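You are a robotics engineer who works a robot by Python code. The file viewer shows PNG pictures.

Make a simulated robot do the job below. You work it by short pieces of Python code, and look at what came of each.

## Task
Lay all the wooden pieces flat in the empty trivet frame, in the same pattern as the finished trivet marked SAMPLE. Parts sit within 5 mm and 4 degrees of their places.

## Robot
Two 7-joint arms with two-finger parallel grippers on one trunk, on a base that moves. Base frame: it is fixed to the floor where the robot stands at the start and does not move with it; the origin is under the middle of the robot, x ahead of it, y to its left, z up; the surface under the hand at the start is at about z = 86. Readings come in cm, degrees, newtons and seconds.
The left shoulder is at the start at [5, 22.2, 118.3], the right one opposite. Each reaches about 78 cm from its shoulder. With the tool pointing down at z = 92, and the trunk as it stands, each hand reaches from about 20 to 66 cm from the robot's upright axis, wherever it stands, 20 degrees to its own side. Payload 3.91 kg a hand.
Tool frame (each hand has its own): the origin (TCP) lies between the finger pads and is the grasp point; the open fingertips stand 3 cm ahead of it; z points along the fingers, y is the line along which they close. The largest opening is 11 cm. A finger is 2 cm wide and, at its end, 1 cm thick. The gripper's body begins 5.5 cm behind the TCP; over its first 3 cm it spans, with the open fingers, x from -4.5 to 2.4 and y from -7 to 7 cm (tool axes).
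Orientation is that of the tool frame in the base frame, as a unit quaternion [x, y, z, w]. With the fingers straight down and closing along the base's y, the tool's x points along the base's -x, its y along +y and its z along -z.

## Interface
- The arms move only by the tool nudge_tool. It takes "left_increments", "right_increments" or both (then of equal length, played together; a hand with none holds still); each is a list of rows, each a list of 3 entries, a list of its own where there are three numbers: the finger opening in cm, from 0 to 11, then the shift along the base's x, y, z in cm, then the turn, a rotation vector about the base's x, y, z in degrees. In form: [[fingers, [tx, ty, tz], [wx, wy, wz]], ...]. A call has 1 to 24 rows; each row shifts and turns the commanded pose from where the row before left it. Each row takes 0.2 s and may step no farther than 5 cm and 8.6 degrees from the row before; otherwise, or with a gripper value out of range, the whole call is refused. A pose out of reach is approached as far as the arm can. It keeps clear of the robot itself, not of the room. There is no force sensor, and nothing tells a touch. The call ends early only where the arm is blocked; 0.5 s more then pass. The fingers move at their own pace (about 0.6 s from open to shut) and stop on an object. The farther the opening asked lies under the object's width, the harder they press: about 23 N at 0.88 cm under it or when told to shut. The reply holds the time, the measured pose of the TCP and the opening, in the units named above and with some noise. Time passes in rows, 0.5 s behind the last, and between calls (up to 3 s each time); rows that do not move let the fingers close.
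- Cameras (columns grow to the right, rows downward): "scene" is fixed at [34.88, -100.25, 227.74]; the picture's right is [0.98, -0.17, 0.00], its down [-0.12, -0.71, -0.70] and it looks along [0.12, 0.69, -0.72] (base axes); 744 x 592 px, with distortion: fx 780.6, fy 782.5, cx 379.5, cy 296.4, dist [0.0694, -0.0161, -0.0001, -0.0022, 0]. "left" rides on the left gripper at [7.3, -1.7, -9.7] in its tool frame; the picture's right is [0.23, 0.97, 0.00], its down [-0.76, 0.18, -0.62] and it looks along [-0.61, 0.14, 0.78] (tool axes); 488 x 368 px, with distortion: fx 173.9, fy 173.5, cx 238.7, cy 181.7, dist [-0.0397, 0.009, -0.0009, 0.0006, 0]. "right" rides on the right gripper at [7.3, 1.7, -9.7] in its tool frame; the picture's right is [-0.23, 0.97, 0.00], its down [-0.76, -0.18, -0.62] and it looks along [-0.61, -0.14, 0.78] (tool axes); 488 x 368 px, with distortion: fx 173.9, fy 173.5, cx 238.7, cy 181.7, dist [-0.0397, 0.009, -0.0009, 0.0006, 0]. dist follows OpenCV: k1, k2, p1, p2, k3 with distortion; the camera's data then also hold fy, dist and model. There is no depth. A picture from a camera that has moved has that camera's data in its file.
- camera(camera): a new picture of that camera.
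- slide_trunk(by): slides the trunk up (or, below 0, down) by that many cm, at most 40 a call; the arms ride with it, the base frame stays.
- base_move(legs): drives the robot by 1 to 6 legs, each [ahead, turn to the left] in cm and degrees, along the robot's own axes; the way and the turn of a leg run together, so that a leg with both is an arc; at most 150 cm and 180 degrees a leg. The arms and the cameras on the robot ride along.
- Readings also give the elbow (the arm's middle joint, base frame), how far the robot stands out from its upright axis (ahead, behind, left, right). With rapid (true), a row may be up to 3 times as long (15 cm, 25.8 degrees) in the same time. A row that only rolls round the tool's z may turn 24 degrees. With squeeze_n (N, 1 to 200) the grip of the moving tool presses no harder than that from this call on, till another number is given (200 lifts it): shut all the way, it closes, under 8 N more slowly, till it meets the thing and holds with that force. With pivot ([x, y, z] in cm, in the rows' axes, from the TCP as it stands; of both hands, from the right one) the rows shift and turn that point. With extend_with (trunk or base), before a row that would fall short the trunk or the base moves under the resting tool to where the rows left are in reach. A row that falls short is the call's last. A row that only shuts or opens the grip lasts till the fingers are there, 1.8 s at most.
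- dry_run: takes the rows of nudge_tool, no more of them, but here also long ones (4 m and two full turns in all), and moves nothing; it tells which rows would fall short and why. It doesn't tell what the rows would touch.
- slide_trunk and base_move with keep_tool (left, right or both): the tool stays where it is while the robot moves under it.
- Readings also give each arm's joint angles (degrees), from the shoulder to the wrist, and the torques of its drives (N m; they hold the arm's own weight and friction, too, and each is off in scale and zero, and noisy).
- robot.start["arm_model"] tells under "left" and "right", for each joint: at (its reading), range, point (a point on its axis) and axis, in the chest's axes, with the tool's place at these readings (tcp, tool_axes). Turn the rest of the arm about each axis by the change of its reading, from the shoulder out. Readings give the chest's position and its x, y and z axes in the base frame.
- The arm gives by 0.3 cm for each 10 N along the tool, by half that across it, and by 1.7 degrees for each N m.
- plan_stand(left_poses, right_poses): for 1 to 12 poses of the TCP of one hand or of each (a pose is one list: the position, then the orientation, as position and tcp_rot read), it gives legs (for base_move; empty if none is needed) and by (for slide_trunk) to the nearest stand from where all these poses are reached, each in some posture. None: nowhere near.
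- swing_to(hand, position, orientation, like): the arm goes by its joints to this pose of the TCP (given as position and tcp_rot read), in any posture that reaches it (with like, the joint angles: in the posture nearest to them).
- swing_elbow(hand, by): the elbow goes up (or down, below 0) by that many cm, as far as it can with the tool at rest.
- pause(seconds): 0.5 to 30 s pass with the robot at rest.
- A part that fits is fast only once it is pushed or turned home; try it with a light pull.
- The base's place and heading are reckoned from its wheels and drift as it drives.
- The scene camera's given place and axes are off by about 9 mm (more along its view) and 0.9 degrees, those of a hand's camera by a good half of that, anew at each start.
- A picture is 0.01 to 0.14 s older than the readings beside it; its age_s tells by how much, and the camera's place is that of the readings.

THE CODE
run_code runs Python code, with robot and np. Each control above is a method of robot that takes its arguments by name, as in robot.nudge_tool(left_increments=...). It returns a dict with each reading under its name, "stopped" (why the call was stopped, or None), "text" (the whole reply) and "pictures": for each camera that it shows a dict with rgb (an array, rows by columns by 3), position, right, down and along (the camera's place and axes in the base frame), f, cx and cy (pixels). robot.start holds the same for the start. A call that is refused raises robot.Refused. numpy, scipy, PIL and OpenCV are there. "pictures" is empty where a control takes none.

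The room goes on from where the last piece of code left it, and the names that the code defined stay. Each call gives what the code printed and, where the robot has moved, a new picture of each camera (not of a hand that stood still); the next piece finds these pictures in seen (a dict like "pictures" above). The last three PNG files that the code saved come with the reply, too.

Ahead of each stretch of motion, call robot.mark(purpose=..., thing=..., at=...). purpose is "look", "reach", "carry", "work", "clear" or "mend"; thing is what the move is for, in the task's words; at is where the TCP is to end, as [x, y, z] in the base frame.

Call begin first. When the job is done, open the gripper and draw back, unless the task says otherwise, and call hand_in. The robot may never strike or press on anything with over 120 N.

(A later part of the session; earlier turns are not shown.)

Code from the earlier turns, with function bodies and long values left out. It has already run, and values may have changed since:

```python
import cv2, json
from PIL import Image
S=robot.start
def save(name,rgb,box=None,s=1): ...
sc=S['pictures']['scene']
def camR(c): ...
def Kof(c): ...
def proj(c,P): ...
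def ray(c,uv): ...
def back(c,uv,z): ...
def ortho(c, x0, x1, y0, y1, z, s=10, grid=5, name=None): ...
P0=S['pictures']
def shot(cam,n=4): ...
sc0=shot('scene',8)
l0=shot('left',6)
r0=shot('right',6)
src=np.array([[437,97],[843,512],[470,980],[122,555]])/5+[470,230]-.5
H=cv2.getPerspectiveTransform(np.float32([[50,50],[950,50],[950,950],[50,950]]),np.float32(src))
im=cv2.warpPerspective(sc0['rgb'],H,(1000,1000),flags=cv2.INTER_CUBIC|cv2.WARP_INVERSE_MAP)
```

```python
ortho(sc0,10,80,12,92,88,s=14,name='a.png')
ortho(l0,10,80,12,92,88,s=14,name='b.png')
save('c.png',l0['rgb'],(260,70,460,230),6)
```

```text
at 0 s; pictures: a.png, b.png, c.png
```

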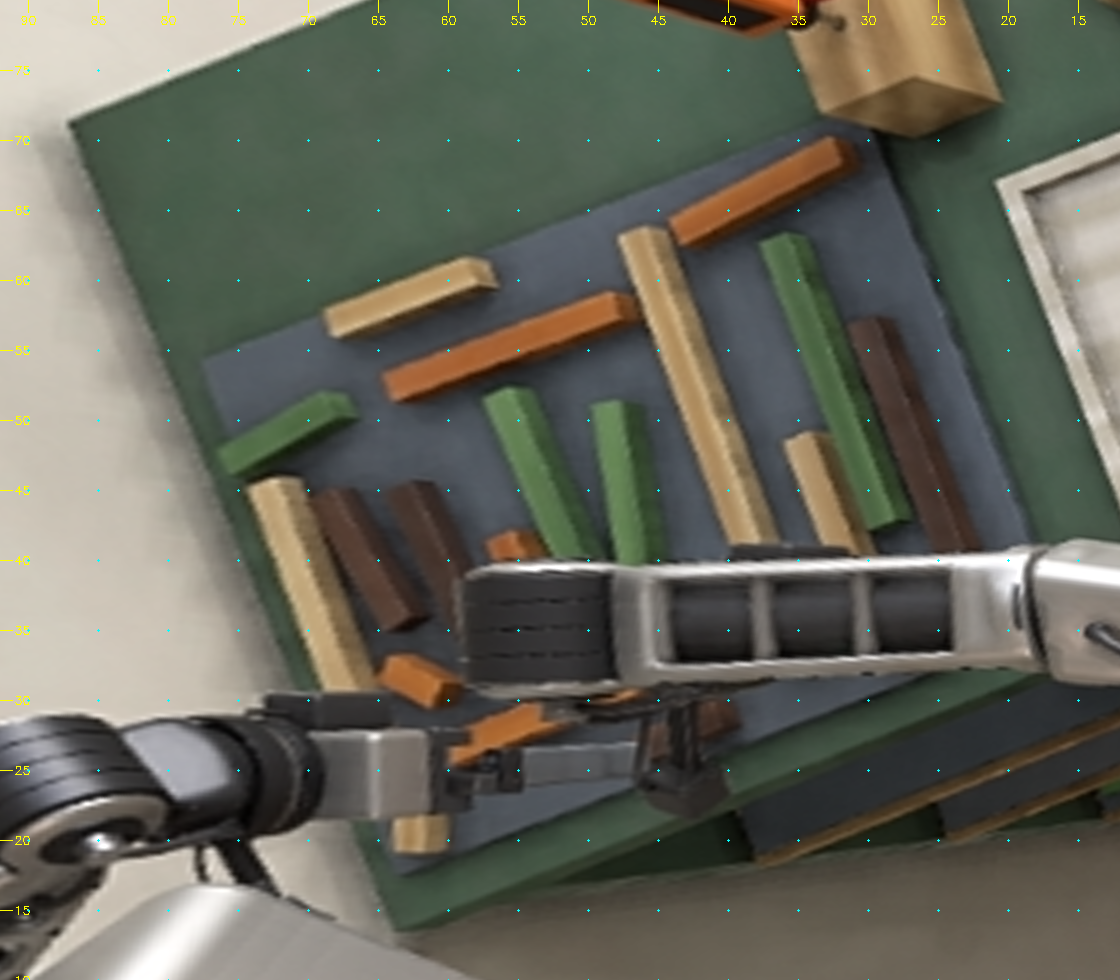

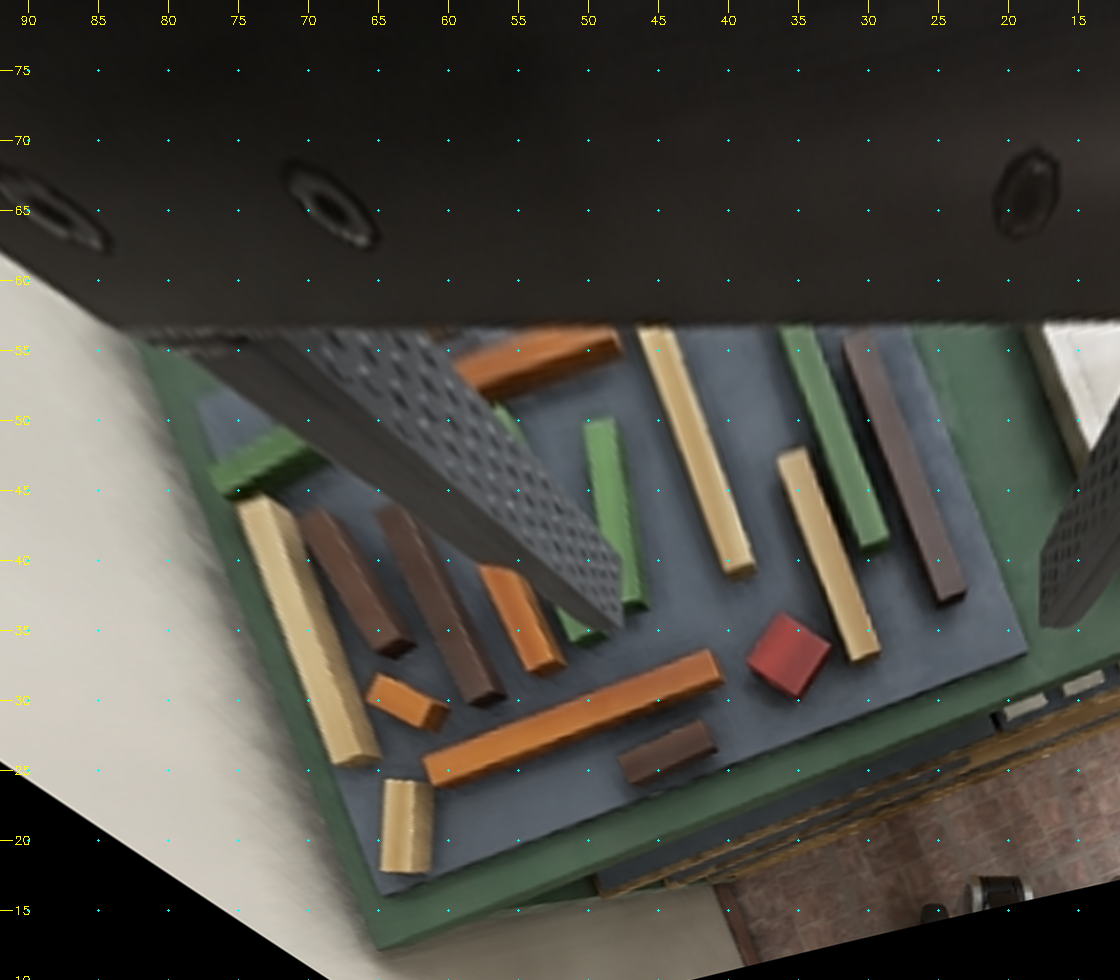

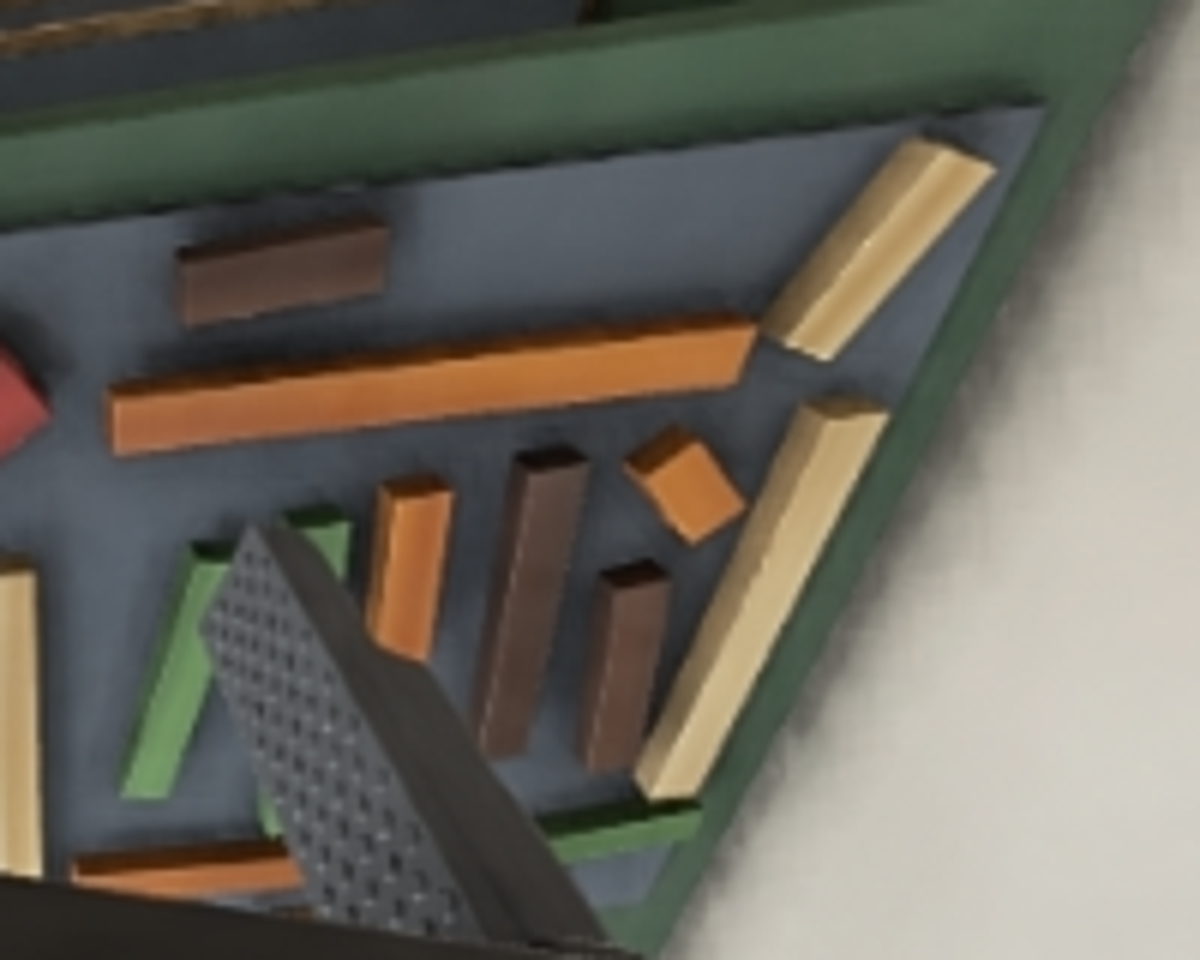

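```python
lib = r'''
import numpy as np, cv2
from PIL import Image
from scipy.spatial.transform import Rotation as Rot
from scipy.optimize import least_squares
from scipy.ndimage import map_coordinates
def rz(a):
    a=np.radians(a); return np.array([[np.cos(a),-np.sin(a),0],[np.sin(a),np.cos(a),0],[0,0,1.]])
def rv(v): return Rot.from_rotvec(np.radians(v)).as_matrix()
SG=np.array([[i,j,k] for i in(-1,1) for j in(-1,1) for k in(-1,1)],float)
EDG=[(a,b) for a in range(8) for b in range(a+1,8) if np.abs(SG[a]-SG[b]).sum()==2]
def box_pts(b,loc): # b=(c,R,half)
    return b[0]+(loc*b[2])@b[1].T
def occluded(o,P,boxes,eps=0.03):
    D=P-o; occ=np.zeros(len(P),bool)
    for c,R,h in boxes:
        oo=(o-c)@R; dd=D@R; hh=np.maximum(h-eps,1e-3)
        with np.errstate(divide='ignore',invalid='ignore'):
            t1=(-hh-oo)/dd; t2=(hh-oo)/dd
        tn=np.minimum(t1,t2).max(1); tf=np.maximum(t1,t2).min(1)
        occ|=(tn<tf)&(tn<1)&(tf>0)
    return occ
def find_edges(img,uv,n,t,R,minmag=6):
    s=np.arange(-R-1.5,R+1.51,.25)
    prof=0
    for k in(-1,0,1):
        p=uv[:,None,:]+s[None,:,None]*n[:,None,:]+k*t[:,None,:]
        prof=prof+cv2.remap(img,p[...,0].astype(np.float32),p[...,1].astype(np.float32),cv2.INTER_CUBIC,borderMode=cv2.BORDER_REPLICATE)/3
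    g=np.linalg.norm(prof[:,4:]-prof[:,:-4],axis=2); ss=s[2:-2]
    pk=(g[:,1:-1]>=g[:,:-2])&(g[:,1:-1]>g[:,2:])&(np.abs(ss[1:-1])<=R)[None]
    sc=g[:,1:-1]*pk*np.exp(-.5*(ss[1:-1]/(0.7*R))**2)[None]
    i=sc.argmax(1)+1; r=np.arange(len(uv))
    a,b,c=g[r,i-1],g[r,i],g[r,i+1]
    off=ss[i]+.25*np.clip(.5*(a-c)/np.minimum(a-2*b+c,-1e-6),-1,1)
    ok=(sc.max(1)>0)&(b>minmag)
    return off,b,ok
'''
open('lib.py','w').write(lib); exec(lib)
ends={'T11':((39.5,39.2),(62.5,47)),'T9':((25.8,67),(44,73.8)),'T7':((33.3,30.3),(47.6,35.4)),'T5':((56,68.5),(59.7,58.5)),'T3':((17.8,62.3),(24.2,62.3)),
'O10':((24.9,61.2),(32.6,41)),'O8':((51.7,64.6),(57.4,48.2)),'O6':((62.5,44.1),(68.4,32.4)),'O4':((32.3,53.3),(40.5,57)),'O2':((28.9,61.1),(30.8,65.2)),
'B9':((37.5,24),(55.8,31)),'B7':((30.2,57.2),(43.5,63.6)),'B5':((33.9,63.6),(43.2,69.2)),'B3':((25,47.3),(27.5,41.4)),
'G10':((41.2,29.5),(62,37.2)),'G8':((34.5,50),(51,56)),'G6':((36.8,46.7),(50,49.2)),'G4':((45.8,76.3),(50.3,68.7)),'R2':((31.5,36.75),(34.9,34.45))}
M={}; PRI={}
for k,(a,b) in ends.items():
    a=np.array(a);b=np.array(b); M[k]=np.r_[(a+b)/2,np.degrees(np.arctan2(*(b-a)[::-1]))]
    print(k,M[k].round(1),(np.linalg.norm(b-a)/int(k[1:])).round(2))
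M['dim']=np.array([2.17,0.05,1.6])   # pitch, gap, height
M['zmat']=np.array([86.3])
M['F']=np.array([58.3,4.3,20.5])
M['Fd']=np.array([24.2,26.9,86.0,86.8,88.0]) # inner, outer, zbottom, zfloor, ztop
M['mat']=np.array([44.3,47.5,21.0,39.5,50.0])
for k in['scene','left','right']: M['c_'+k]=np.zeros(6); PRI['c_'+k]=(np.zeros(6),np.array([.6,.6,.6,.7,.7,1.]) if k=='scene' else np.array([.35,.35,.35,.35,.35,.35]))
def half(k,M):
    p,g,h=M['dim']; return np.array([int(k[1:])*p-g,(2 if k[0]=='R' else 1)*p-g,h])/2
def geom(k,M):
    # returns list of boxes
    if k=='F':
        x,y,a=M['F']; i,o,zb,zf,zt=M['Fd']; R=rz(a)
        return [(np.array([x,y,(zb+zt)/2]),R,np.array([o/2,o/2,(zt-zb)/2])),(np.array([x,y,(zf+zt)/2]),R,np.array([i/2,i/2,(zt-zf)/2]))]
    if k=='mat':
        x,y,a,l,w=M['mat']; return [(np.array([x,y,M['zmat'][0]-.1]),rz(a),np.array([l/2,w/2,.1]))]
    h=half(k.split('@')[0],M); v=M[k]
    z=(M['Fd'][3] if k.endswith('@F') else M['zmat'][0])+h[2]
    return [(np.array([v[0],v[1],z]),rz(v[2]),h)]
def solids(k,M):
    g=geom(k,M)
    if k!='F': return g
    x,y,a=M['F']; i,o,zb,zf,zt=M['Fd']; R=rz(a); c=g[0][0]; w=(o-i)/4; out=[]
    for s in(-1,1):
        out.append((c+R@[s*(i/2+w),0,0],R,np.array([w,o/2,(zt-zb)/2])))
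        out.append((c+R@[0,s*(i/2+w),0],R,np.array([o/2,w,(zt-zb)/2])))
    out.append((np.array([x,y,(zb+zf)/2]),R,np.array([o/2,o/2,(zf-zb)/2])))
    return out
def vcam(v,M):
    R=camR(v); p=v['position'].copy()
    for key in('c_'+v['cam'],v.get('key')):
        if key in M:
            d=M[key]; p=p+d[3:]@R; R=rv(d[:3]).T@R
    if v.get('odo') in M:
        d=M[v['odo']]; Q=rz(d[2]); p=Q@p+[d[0],d[1],0]; R=R@Q.T
    c={k:v[k] for k in('f','fy','cx','cy','dist','rgb')}
    c.update(position=p,right=R[0],down=R[1],along=R[2]); return c
def samples(v,M,objs=None,step=3.):
    c=vcam(v,M); sol=[b for k in v['objs'] for b in solids(k,M)]+v.get('extra',[])
    out=[]; Hh,Ww=v['rgb'].shape[:2]
    for k in (objs or v['objs']):
        if k not in v['objs']: continue
        for bi,b in enumerate(geom(k,M)):
            locs=[];dirs=[];eid=[]
            for ei,(a,e) in enumerate(EDG):
                if k=='mat' and (SG[a][2]<0 or SG[e][2]<0): continue
                A,B=box_pts(b,SG[[a,e]])
                q=proj(c,A+np.linspace(0,1,5)[:,None]*(B-A))
                L=np.linalg.norm(np.diff(q,axis=0),axis=1).sum()
                if L<4: continue
                L=min(L,400); n=max(1,int((L-3)/step)); m=min(.4,2./L)
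                tt=np.linspace(m,1-m,n) if n>1 else np.array([.5])
                locs.append(SG[a]+tt[:,None]*(SG[e]-SG[a])); dirs.append(np.tile((SG[e]-SG[a])*.002,(n,1))); eid+= [ei]*n
            if not locs: continue
            loc=np.vstack(locs); dr=np.vstack(dirs); eid=np.array(eid)
            P=box_pts(b,loc); uv=proj(c,P); t=proj(c,box_pts(b,loc+dr))-uv
            t/=np.linalg.norm(t,axis=1,keepdims=True)+1e-12
            Q=(P-c['position'])@camR(c).T
            ok=(uv[:,0]>3)&(uv[:,0]<Ww-4)&(uv[:,1]>3)&(uv[:,1]<Hh-4)&(np.hypot(Q[:,0],Q[:,1])<2.1*Q[:,2])
            ok[ok]&=v['mask'][uv[ok,1].round().astype(int),uv[ok,0].round().astype(int)]
            if ok.any(): ok[ok]&=~occluded(c['position'],P[ok],sol)
            if ok.any(): out.append(dict(k=k,bi=bi,loc=loc[ok],uv=uv[ok],t=t[ok],n=t[ok][:,::-1]*[1,-1],eid=eid[ok]))
    return out
def measure(v,M,R,objs=None,step=3.):
    ss=samples(v,M,objs,step)
    if not ss: return []
    alluv=np.vstack([s['uv'] for s in ss]); allt=np.vstack([s['t'] for s in ss])
    out=[]
    for s in ss:
        # drop samples with a close parallel model edge
        d=alluv[None]-s['uv'][:,None]; dn=np.abs((d*s['n'][:,None]).sum(2)); dt=np.abs((d*s['t'][:,None]).sum(2))
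        par=np.abs(s['t']@allt.T)>.9
        near=((dn>.6)&(dn<2.3)&(dt<2.1)&par).any(1)
        off,mag,ok=find_edges(v['f32'],s['uv'],s['n'],s['t'],R)
        ok&=~near
        if ok.any():
            w=np.clip(mag/25,0.25,1)
            if k_soft(s): w=w*.5
            out.append(dict(k=s['k'],bi=s['bi'],loc=s['loc'][ok],n=s['n'][ok],m=(s['uv']+off[:,None]*s['n'])[ok],w=(w*np.where(s['loc'][:,2]==-1,.5,1))[ok],eid=s['eid'][ok]))
    return out
def k_soft(s): return s['k']=='mat'
def fit(views,M,free,Rs=(4,3,2,1.5),objs=None,sig=.5,verbose=True,step=3.):
    M=dict(M); idx=np.cumsum([0]+[len(M[k]) for k in free])
    def unpack(x):
        m=dict(M)
        for i,k in enumerate(free): m[k]=x[idx[i]:idx[i+1]]
        return m
    for R in Rs:
        ms=[measure(v,M,R,objs,step) for v in views]
        x0=np.concatenate([M[k] for k in free]).astype(float)
        def vres(v,mm,m):
            if not mm: return np.zeros(0)
            P=np.vstack([box_pts(geom(s['k'],m)[s['bi']],s['loc']) for s in mm])
            return ((proj(vcam(v,m),P)-np.vstack([s['m'] for s in mm]))*np.vstack([s['n'] for s in mm])).sum(1)
        W=np.concatenate([s['w'] for mm in ms for s in mm])
        def pri(m,x): return np.concatenate([(m[k]-PRI[k][0])/PRI[k][1] for k in free if k in PRI]+[(x-x0)/5.])
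        x=x0.copy()
        deps=[set(['dim','zmat','Fd','c_'+v['cam'],v.get('key'),v.get('odo')]+[s['k'] for s in mm]+v.get('deps',[])) for v,mm in zip(views,ms)]
        for it in range(3):
            m=unpack(x); rs=[vres(v,mm,m) for v,mm in zip(views,ms)]; r=np.concatenate(rs); p=pri(m,x)
            o=np.cumsum([0]+[len(a) for a in rs])
            J=np.zeros((len(r),len(x))); Jp=np.zeros((len(p),len(x)))
            for i,k in enumerate(free):
                for j in range(idx[i],idx[i+1]):
                    x2=x.copy(); x2[j]+=1e-3; m2=unpack(x2); Jp[:,j]=(pri(m2,x2)-p)/1e-3
                    for vi,(v,mm) in enumerate(zip(views,ms)):
                        if k in deps[vi]: J[o[vi]:o[vi+1],j]=(vres(v,mm,m2)-rs[vi])/1e-3
            dx=np.zeros(len(x))
            for ii in range(4):
                w=W/sig/np.sqrt(1+((r+J@dx)/(R*.3))**2)
                A=np.vstack([J*w[:,None],Jp]); Hs=A.T@A; dx=-np.linalg.solve(Hs,A.T@np.r_[r*w,p])
            x=x+dx
            if np.abs(dx).max()<.02: break
        M=unpack(x)
        if verbose: print('R',R,'n',len(r),'med',np.median(np.abs(r+J@dx)).round(3))
    sd=np.sqrt(np.diag(np.linalg.inv(Hs))); fit.sd={k:sd[idx[i]:idx[i+1]] for i,k in enumerate(free)}
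    return M
def overlay(v,M,name,box=None,s=3,objs=None,gain=1):
    Hh,Ww=v['rgb'].shape[:2]; box=box or(0,0,Ww,Hh)
    im=np.array(Image.fromarray(np.clip(v['f32']*gain,0,255).astype(np.uint8)).crop(box).resize((int((box[2]-box[0])*s),int((box[3]-box[1])*s)),Image.BICUBIC))
    for sm in samples(v,M,objs,step=2.):
        for p in (sm['uv']+.5-box[:2])*s-.5: cv2.circle(im,(int(round(p[0])),int(round(p[1]))),1,(0,255,255),-1)
    Image.fromarray(im).save(name); return im
def mk(v,polys):
    m=np.ones(v['rgb'].shape[:2],np.uint8)
    for p in polys: cv2.fillPoly(m,[np.int32(p)],0)
    v['mask']=cv2.erode(m,np.ones((5,5),np.uint8))>0
mk(sc0,[[(212,180),(255,180),(258,238),(300,238),(310,290),(325,360),(328,450),(200,450),(228,280),(222,250)]])
mk(l0,[[(0,368),(0,240),(45,235),(60,190),(100,175),(130,140),(168,124),(169,155),(135,197),(312,222),(292,172),(302,155),(335,180),(362,222),(405,280),(488,368)]])
mk(r0,[[(0,368),(0,300),(50,300),(90,235),(120,200),(160,155),(182,160),(160,232),(355,200),(315,142),(315,122),(335,120),(365,137),(395,165),(435,183),(460,205),(488,260),(488,368)]])
names=list(ends)
for v in(sc0,l0,r0): v['objs']=names+['F','mat']
overlay(sc0,M,'a.png',(200,180,510,480),4);overlay(l0,M,'b.png',(20,70,460,240),3.2);overlay(r0,M,'c.png',(190,0,488,230),4.5)
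```

```text
T11 [51.  43.1 18.7] 2.21
T9 [34.9 70.4 20.5] 2.16
T7 [40.4 32.8 19.6] 2.17
T5 [ 57.8  63.5 -69.7] 2.13
T3 [21.  62.3  0. ] 2.13
O10 [ 28.8  51.1 -69.1] 2.16
O8 [ 54.6  56.4 -70.8] 2.17
O6 [ 65.4  38.2 -63.2] 2.18
O4 [36.4 55.2 24.3] 2.25
O2 [29.8 63.2 65.1] 2.26
B9 [46.6 27.5 20.9] 2.18
B7 [36.8 60.4 25.7] 2.11
B5 [38.6 66.4 31.1] 2.17
B3 [ 26.2  44.3 -67. ] 2.14
G10 [51.6 33.4 20.3] 2.22
G8 [42.8 53.  20. ] 2.19
G6 [43.4 48.  10.7] 2.24
G4 [ 48.   72.5 -59.4] 2.21
R2 [ 33.2  35.6 -34.1] 2.05
at 0 s; pictures: a.png, b.png, c.png
```

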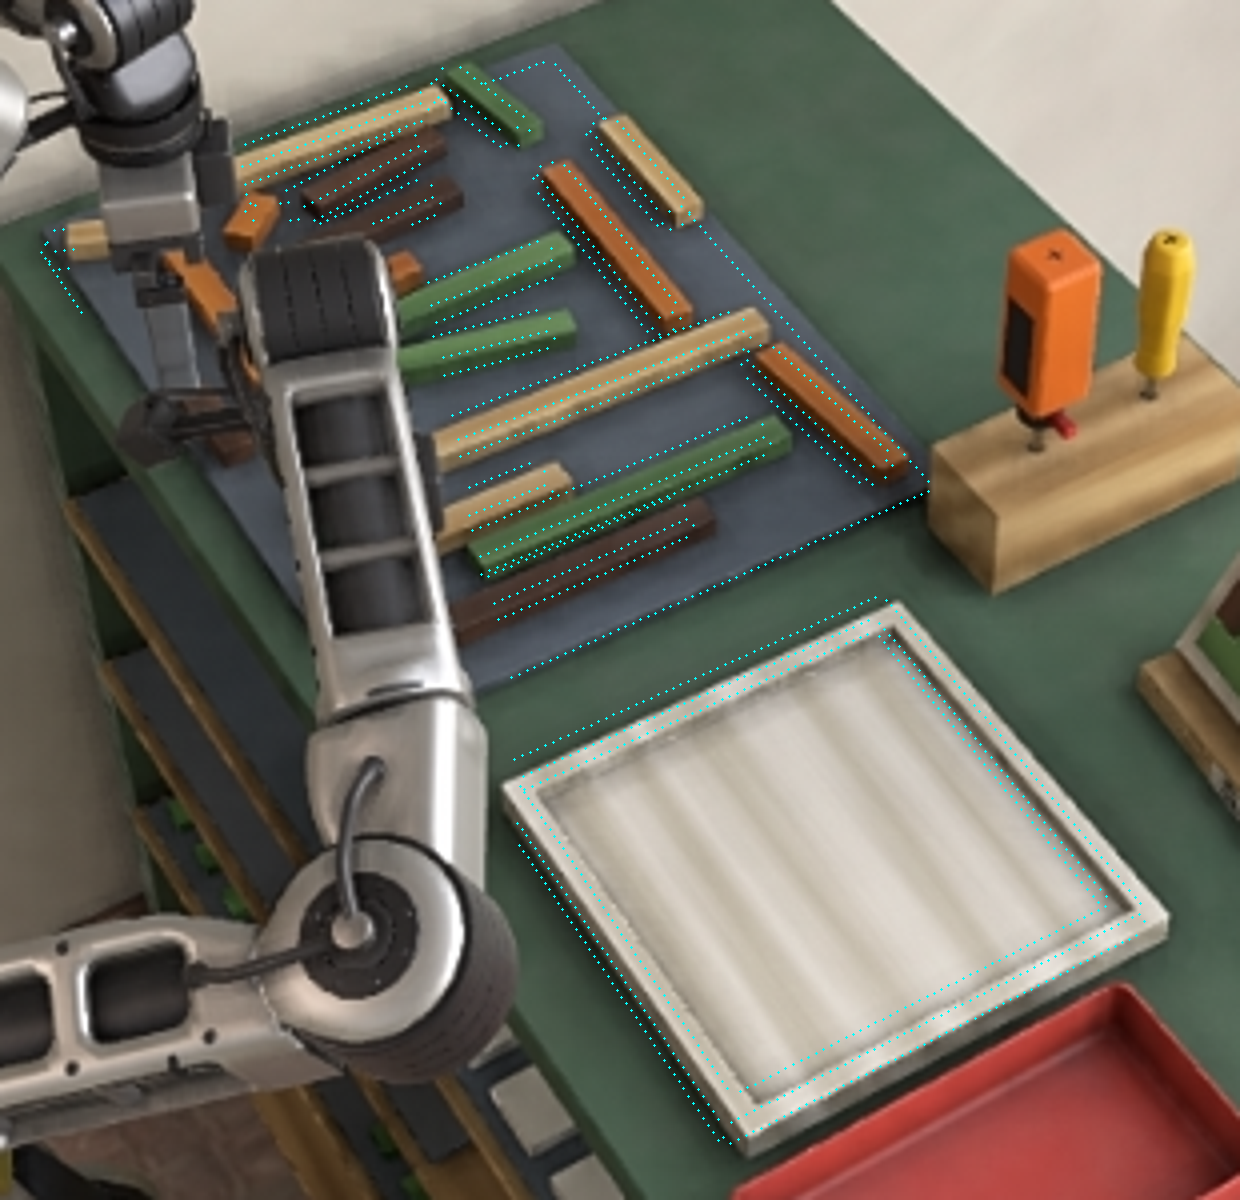

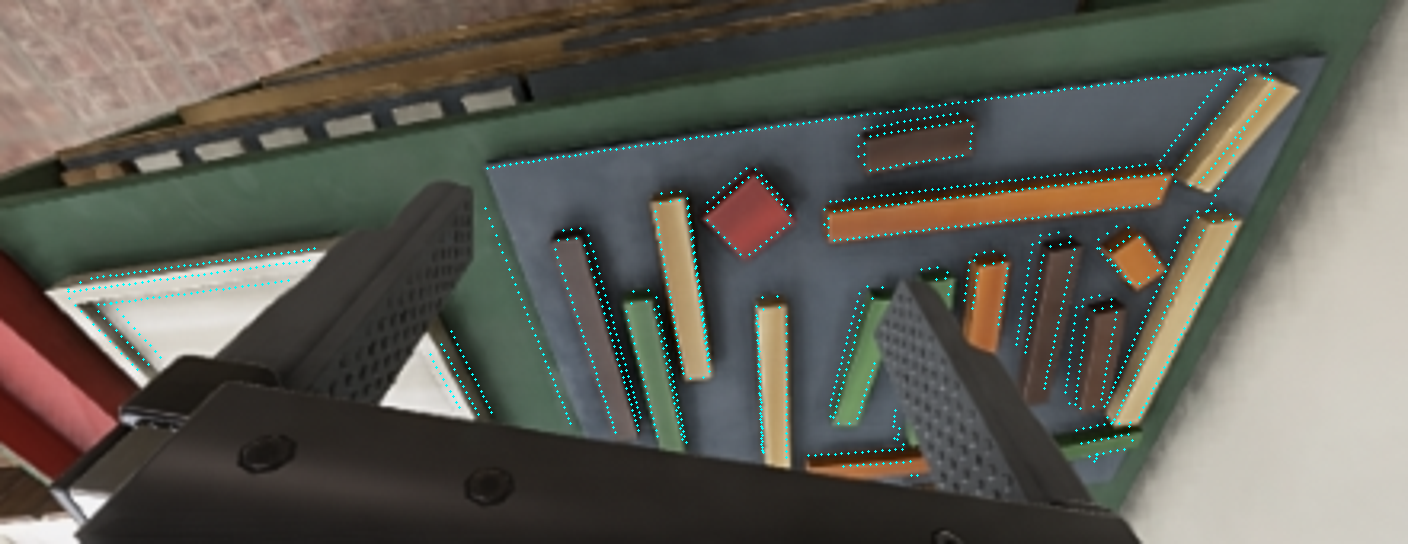

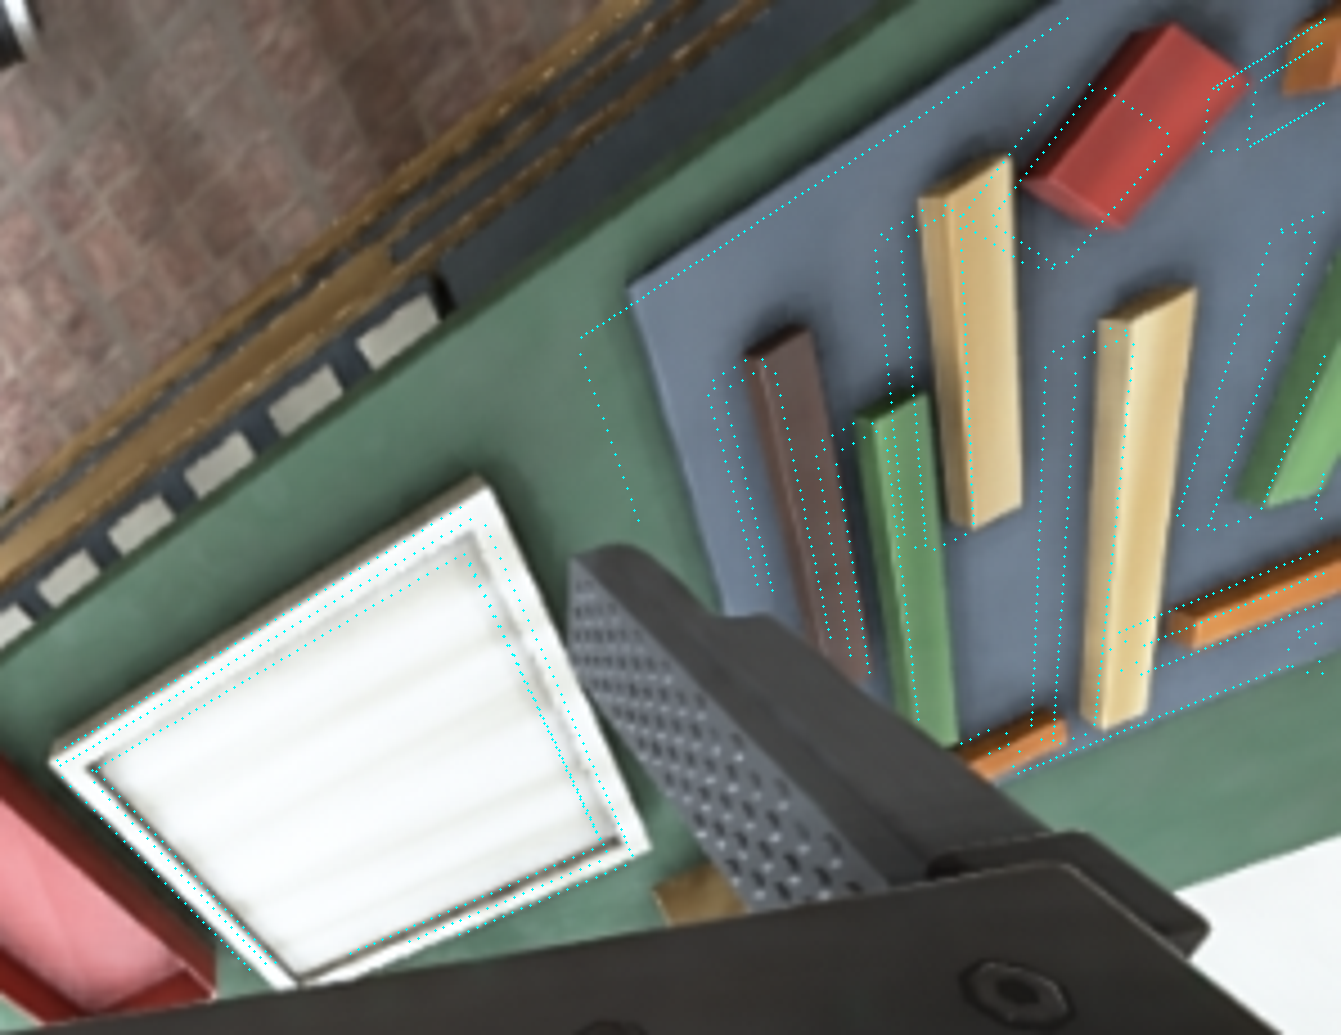

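```python
# corner code: (sx,sy) in object frame, top face
def px(p,s,o): return np.array(p)/s+o-.5
NL,NR,FL,FR=(-1,1),(-1,-1),(1,1),(1,-1)
obs=[]
def add(v,s,o,L):
    for k,c,p in L: obs.append((v,k,np.array([c[0],c[1],1.]),px(p,s,o)))
add(sc0,4,(200,180),[('F',NL,(503,783)),('F',FL,(896,601)),('F',FR,(1169,915)),('F',NR,(749,1135)),('mat',FL,(556,44)),('mat',NL,(42,232)),
('T11',FL,(752,308)),('T11',FR,(768,323)),('G10',NL,(467,543)),('G10',NR,(483,560)),('G10',FR,(790,430)),('T7',FL,(558,461)),('T7',FR,(573,478)),
('O8',(1,-1),(671,319)),('O8',(1,1),(692,309)),('O8',(-1,-1),(541,169)),('G6',FL,(565,309)),('G6',FR,(576,326)),('T9',FL,(438,87)),('T9',FR,(450,102)),
('G4',(-1,-1),(444,70)),('G4',(1,1),(543,125)),('T5',(-1,-1),(600,122)),('T5',(1,1),(703,203)),('O6',(-1,-1),(755,350)),('O6',(1,1),(908,457)),('G8',FL,(558,232)),('G8',FR,(574,249)),('B9',FR,(714,513)),('B7',FR,(463,192)),('B5',FR,(446,139))])
add(l0,3.2,(20,70),[('F',NR,(50,291)),('mat',NR,(488,167)),('mat',NL,(1323,57)),('T7',NR,(653,203)),('T7',NL,(685,199)),('T7',FR,(686,380)),('T7',FL,(711,378)),
('T11',NR,(758,307)),('T11',NL,(785,305)),('G10',NR,(624,303)),('G10',NL,(651,301)),('B9',NR,(554,241)),('B9',NL,(581,237)),('G6',FR,(836,425)),('G6',FL,(856,424)),('G6',NR,(873,301)),
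('T9',FR,(1117,425)),('T9',FL,(1139,424)),('T9',NL,(1242,222)),('T3',NL,(1299,90)),('T3',FL,(1210,193)),('T3',FR,(1184,186)),('G8',NL,(956,279)),('B7',NL,(1081,246)),('B7',NR,(1047,252)),('B5',NL,(1125,309)),('B5',NR,(1094,314)),
('R2',(-1,-1),(752,177)),('R2',(-1,1),(791,216)),('R2',(1,1),(744,256)),('R2',(1,-1),(706,218))])
obs[-4:]=[(l0,'R2',np.array([*c,1.]),px(p,3.2,(20,70))) for c,p in [((-1,-1),(752,177)),((-1,1),(791,216)),((1,1),(744,256)),((1,-1),(706,218))]]
add(r0,4.5,(190,0),[('F',NR,(50,763)),('F',NL,(489,487)),('F',FL,(651,848)),('mat',NR,(629,290)),('T7',NR,(941,199)),('T7',NL,(1011,157)),('T7',FR,(971,530)),('T7',FL,(1022,507)),
('T11',NR,(1130,324)),('T11',NL,(1196,289)),('T11',FR,(1101,731)),('T11',FL,(1146,713)),('G10',NR,(873,423)),('G10',NL,(927,395)),('B9',NR,(759,360)),('B9',NL,(811,331)),('O8',(1,-1),(1194,627)),('O8',(1,1),(1194,649)),('G6',FR,(1268,508))])
def ptfit(obs,M,free):
    idx=np.cumsum([0]+[len(M[k]) for k in free]); x0=np.concatenate([M[k] for k in free])
    def un(x):
        m=dict(M)
        for i,k in enumerate(free): m[k]=x[idx[i]:idx[i+1]]
        return m
    def f(x):
        m=un(x); cs={id(v):vcam(v,m) for v in {id(o[0]):o[0] for o in obs}.values()}
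        r=[(proj(cs[id(v)],box_pts(geom(k,m)[0],l[None]))[0]-p)/.6 for v,k,l,p in obs]
        return np.concatenate(r+[(m[k]-PRI[k][0])/PRI[k][1] for k in free if k in PRI]+[(x-x0)/5])
    s=least_squares(f,x0,loss='soft_l1',f_scale=2); return un(s.x),s.fun[:2*len(obs)].reshape(-1,2)*.6
PRI['dim']=(np.array([2.17,.05,1.6]),np.array([.2,.05,.3]))
free=names+['dim','zmat','F','Fd','mat','c_scene','c_left','c_right']
M1,res=ptfit(obs,M,free)
for o,r in zip(obs,res):
    if np.abs(r).max()>1.2: print(o[0]['cam'],o[1],o[2],r.round(1))
np.set_printoptions(suppress=True,precision=3,linewidth=150)
for k in free: print(k,M1[k])
```

```text
left R2 [-1. -1.  1.] [-0.2 -1.4]
left R2 [ 1. -1.  1.] [-1.2 -0.2]
T11 [50.392 43.482 20.104]
T9 [34.575 70.669 20.976]
T7 [40.034 33.124 20.811]
T5 [ 57.     64.211 -70.223]
T3 [20.715 63.493 -1.55 ]
O10 [ 28.75   51.1   -69.134]
O8 [ 53.494  56.912 -69.174]
O6 [ 64.6    38.843 -63.888]
O4 [36.4   55.15  24.286]
O2 [29.85  63.15  65.136]
B9 [46.25  27.952 21.719]
B7 [36.65  60.884 26.354]
B5 [38.193 67.063 31.639]
B3 [ 26.25   44.35  -67.036]
G10 [51.054 33.813 21.441]
G8 [42.159 53.8   22.888]
G6 [43.007 48.467  9.879]
G4 [ 47.147  73.074 -61.324]
R2 [ 32.834  35.723 -32.3  ]
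dim [2.189 0.112 1.74 ]
zmat [86.91]
F [57.695  4.245 21.308]
Fd [24.2   26.859 86.    86.8   88.625]
mat [43.285 49.517 21.167 39.65  51.128]
c_scene [ 0.242 -0.373  0.022 -0.53   0.134  0.206]
c_left [-0.192  0.209 -0.116  0.174 -0.019 -0.389]
c_right [-0.371 -0.3    0.122 -0.074  0.238  0.602]
at 0 s; pictures: none, as the robot has not moved
```

```python
M1['Fd']=np.array([24.3,26.86,86.7,87.4,88.62])
# pieces seen only in the left view: carry over the camera correction
cl=vcam(l0,M1); zt=M1['zmat'][0]+M1['dim'][2]
for k in['O10','O4','O2','B3']:
    P=back(cl,proj(l0,np.array([[*e,88] for e in ends[k]])),zt)[:,:2]
    M1[k]=np.r_[P.mean(0),np.degrees(np.arctan2(*(P[1]-P[0])[::-1]))]
import time;t=time.time()
M2=fit([sc0,l0,r0],M1,free,Rs=(2.5,2,1.5,1.5))
print(time.time()-t)
for k in free: print(k,M2[k],fit.sd[k])
overlay(sc0,M2,'a.png',(200,180,510,480),4);overlay(l0,M2,'b.png',(170,80,450,230),5);overlay(r0,M2,'c.png',(190,0,488,230),4.5)
```

```text
R 2.5 n 2677 med 0.113
R 2 n 2622 med 0.114
R 1.5 n 2608 med 0.112
R 1.5 n 2618 med 0.111
2.5165669918060303
T11 [50.354 43.781 20.173] [0.306 0.319 0.217]
T9 [34.511 71.134 20.841] [0.326 0.436 0.286]
T7 [39.95  33.34  21.124] [0.266 0.276 0.231]
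T5 [ 56.908  64.624 -69.601] [0.362 0.429 0.665]
T3 [20.536 63.942 -2.317] [0.304 0.403 0.76 ]
O10 [ 28.302  51.622 -69.046] [0.278 0.343 0.227]
O8 [ 53.429  57.337 -69.953] [0.336 0.381 0.319]
O6 [ 64.561  39.036 -62.981] [0.348 0.324 0.448]
O4 [35.94  55.623 25.343] [0.299 0.363 0.995]
O2 [29.454 63.885 62.826] [0.305 0.405 1.369]
B9 [46.22  27.963 21.106] [0.276 0.267 0.236]
B7 [36.596 61.449 26.026] [0.309 0.389 0.416]
B5 [38.17  67.627 30.741] [0.323 0.42  0.533]
B3 [ 25.899  44.893 -65.421] [0.269 0.324 0.729]
G10 [51.006 33.866 20.735] [0.296 0.286 0.23 ]
G8 [42.117 54.129 23.611] [0.309 0.359 0.515]
G6 [42.97  48.725  9.07 ] [0.299 0.334 0.438]
G4 [ 47.153  73.539 -60.755] [0.354 0.46  0.886]
R2 [ 32.914  36.126 -34.005] [0.258 0.282 0.521]
dim [2.189 0.031 1.474] [0.014 0.011 0.023]
zmat [87.294] [0.344]
F [57.626  4.422 21.199] [0.297 0.263 0.196]
Fd [24.21  26.995 86.692 87.696 88.733] [0.141 0.157 0.349 0.346 0.337]
mat [43.158 49.68  20.964 39.748 51.566] [0.296 0.34  0.198 0.24  0.313]
c_scene [ 0.282 -0.413  0.096 -0.513 -0.061  0.15 ] [0.092 0.137 0.151 0.443 0.362 0.875]
c_left [-0.118  0.502  0.045  0.238  0.081 -0.493] [0.129 0.132 0.151 0.262 0.248 0.242]
c_right [-0.458  0.007  0.323 -0.122  0.086  0.622] [0.088 0.135 0.151 0.237 0.24  0.236]
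at 0 s; pictures: a.png, b.png, c.png
```

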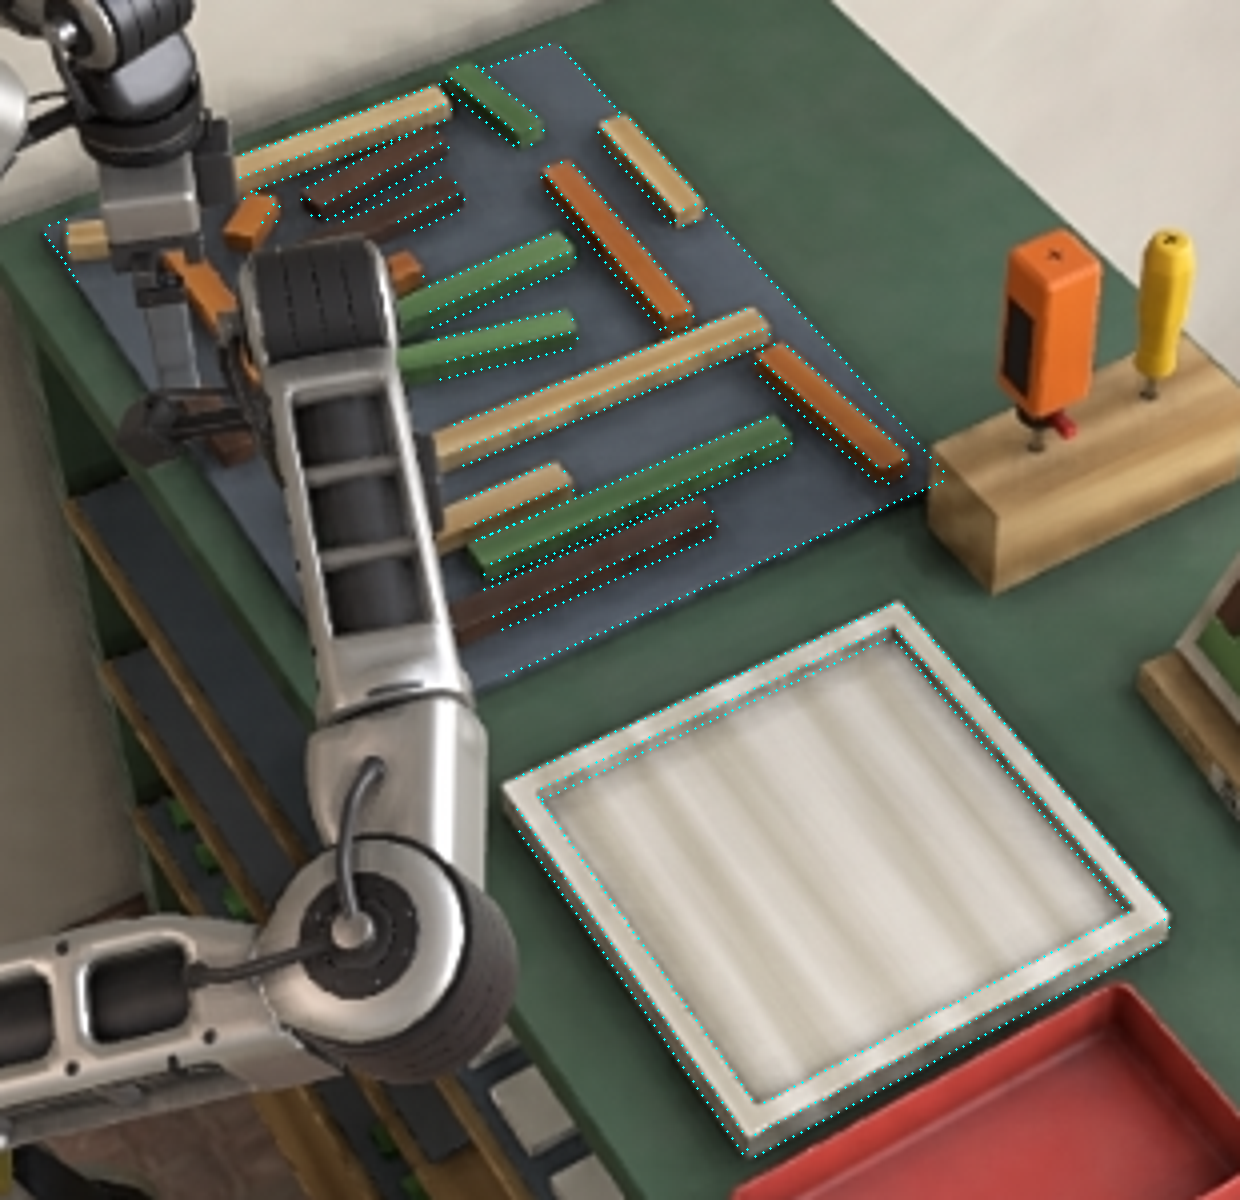

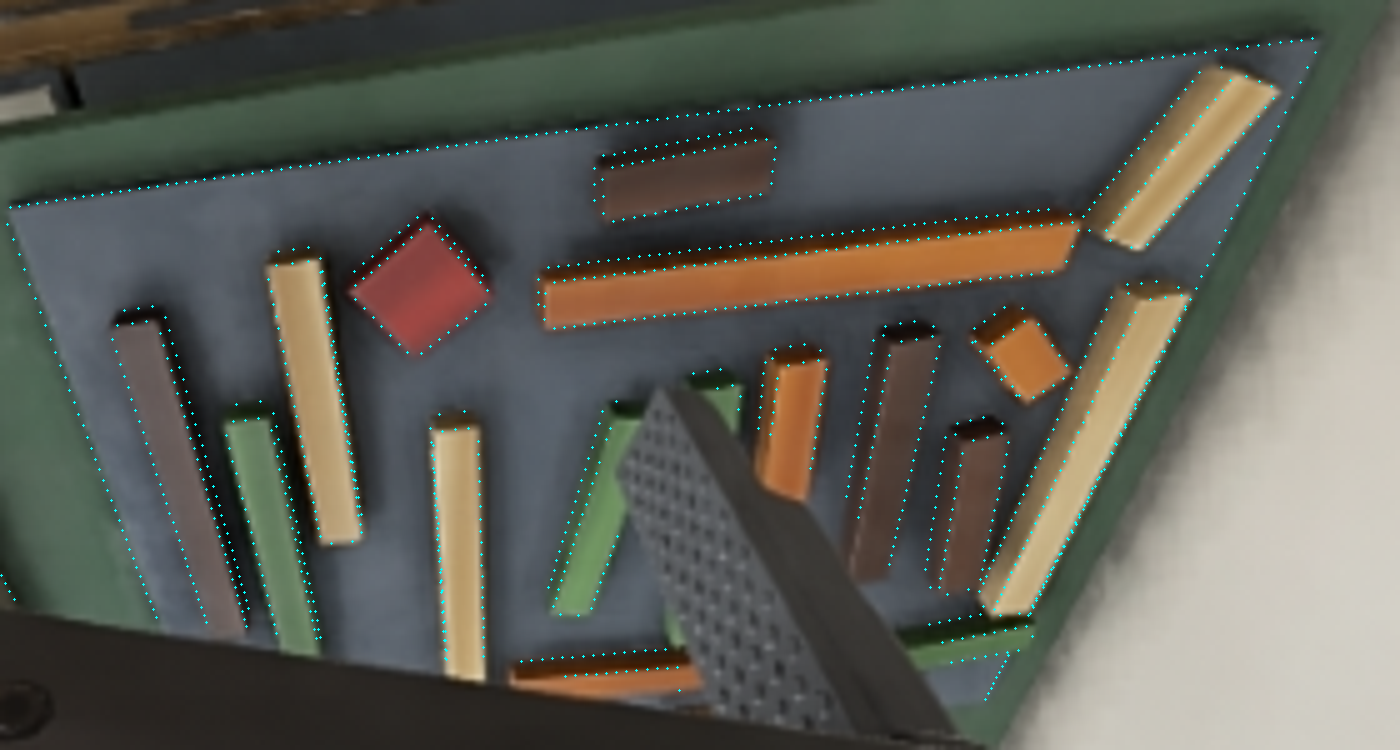

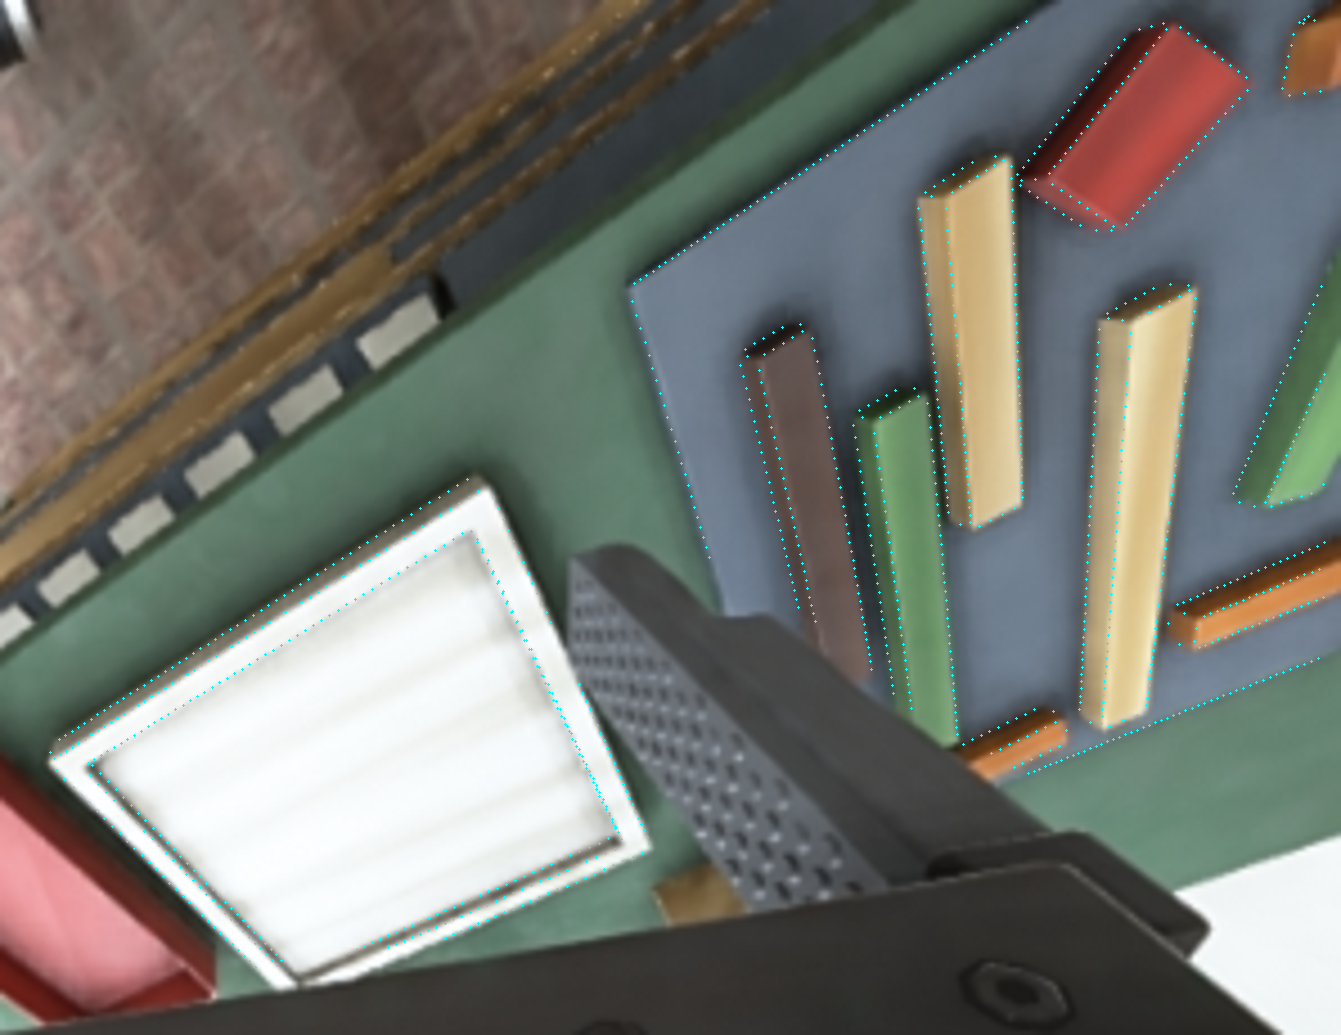

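```python
M=M2
TH=21.1; Ruv=rz(TH)[:2,:2]
def uv_(p): return np.asarray(p)[...,:2]@Ruv
for k in names+['F']: print(k,uv_(M[k][:2]).round(1),round(M[k][2]-TH,1))
cs=vcam(sc0,M); cl=vcam(l0,M); cr=vcam(r0,M)
print('bench corners',uv_(back(cs,[[196,238],[391,165],[677,435],[436,590]],86.9)))
print('wall floor line (left cam)',uv_(back(cl,[[319,2],[316,30],[315,50]],0)))
print('wall floor (scene)',uv_(back(cs,[[640,228],[520,285],[235,403],[205,410]],0)))
print('holder',uv_(back(cs,[[449,328],[433,310],[511,300]],86.9)))
print('sample base',uv_(back(cs,[[485,352],[555,440],[625,408]],86.9)))
save('a.png',sc0['rgb'],(100,0,420,260),4)
save('b.png',sc0['rgb'],(0,330,330,592),4)
save('c.png',l0['rgb'],(100,0,488,130),3.5)
```

```text
T11 [62.7 22.7] -0.9
T9 [57.8 53.9] -0.3
T7 [49.3 16.7] 0.0
T5 [76.4 39.8] -90.7
T3 [42.2 52.3] -23.4
O10 [45. 38.] -90.1
O8 [70.5 34.3] -91.1
O6 [74.3 13.2] -84.1
O4 [53.6 39. ] 4.2
O2 [50.5 49. ] 41.7
B9 [53.2  9.4] 0.0
B7 [56.3 44.2] 4.9
B5 [60.  49.4] 9.6
B3 [40.3 32.6] -86.5
G10 [59.8 13.2] -0.4
G8 [58.8 35.3] 2.5
G6 [57.6 30. ] -12.0
G4 [70.5 51.6] -81.9
R2 [43.7 21.9] -55.1
F [ 55.4 -16.6] 0.1
bench corners [[ 35.033  58.54 ]
 [ 97.784  59.497]
 [ 99.387 -54.72 ]
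 [ 36.578 -56.477]]
wall floor line (left cam) [[15.429 63.885]
 [26.429 63.811]
 [35.44  64.389]]
wall floor (scene) [[230.161  63.812]
 [162.782  62.789]
 [ 37.688  68.097]
 [ 27.367  70.801]]
holder [[75.253 -4.369]
 [75.262  2.659]
 [93.918 -4.592]]
sample base [[ 78.199 -15.048]
 [ 76.372 -42.532]
 [ 94.934 -43.894]]
at 0 s; pictures: a.png, b.png, c.png
```

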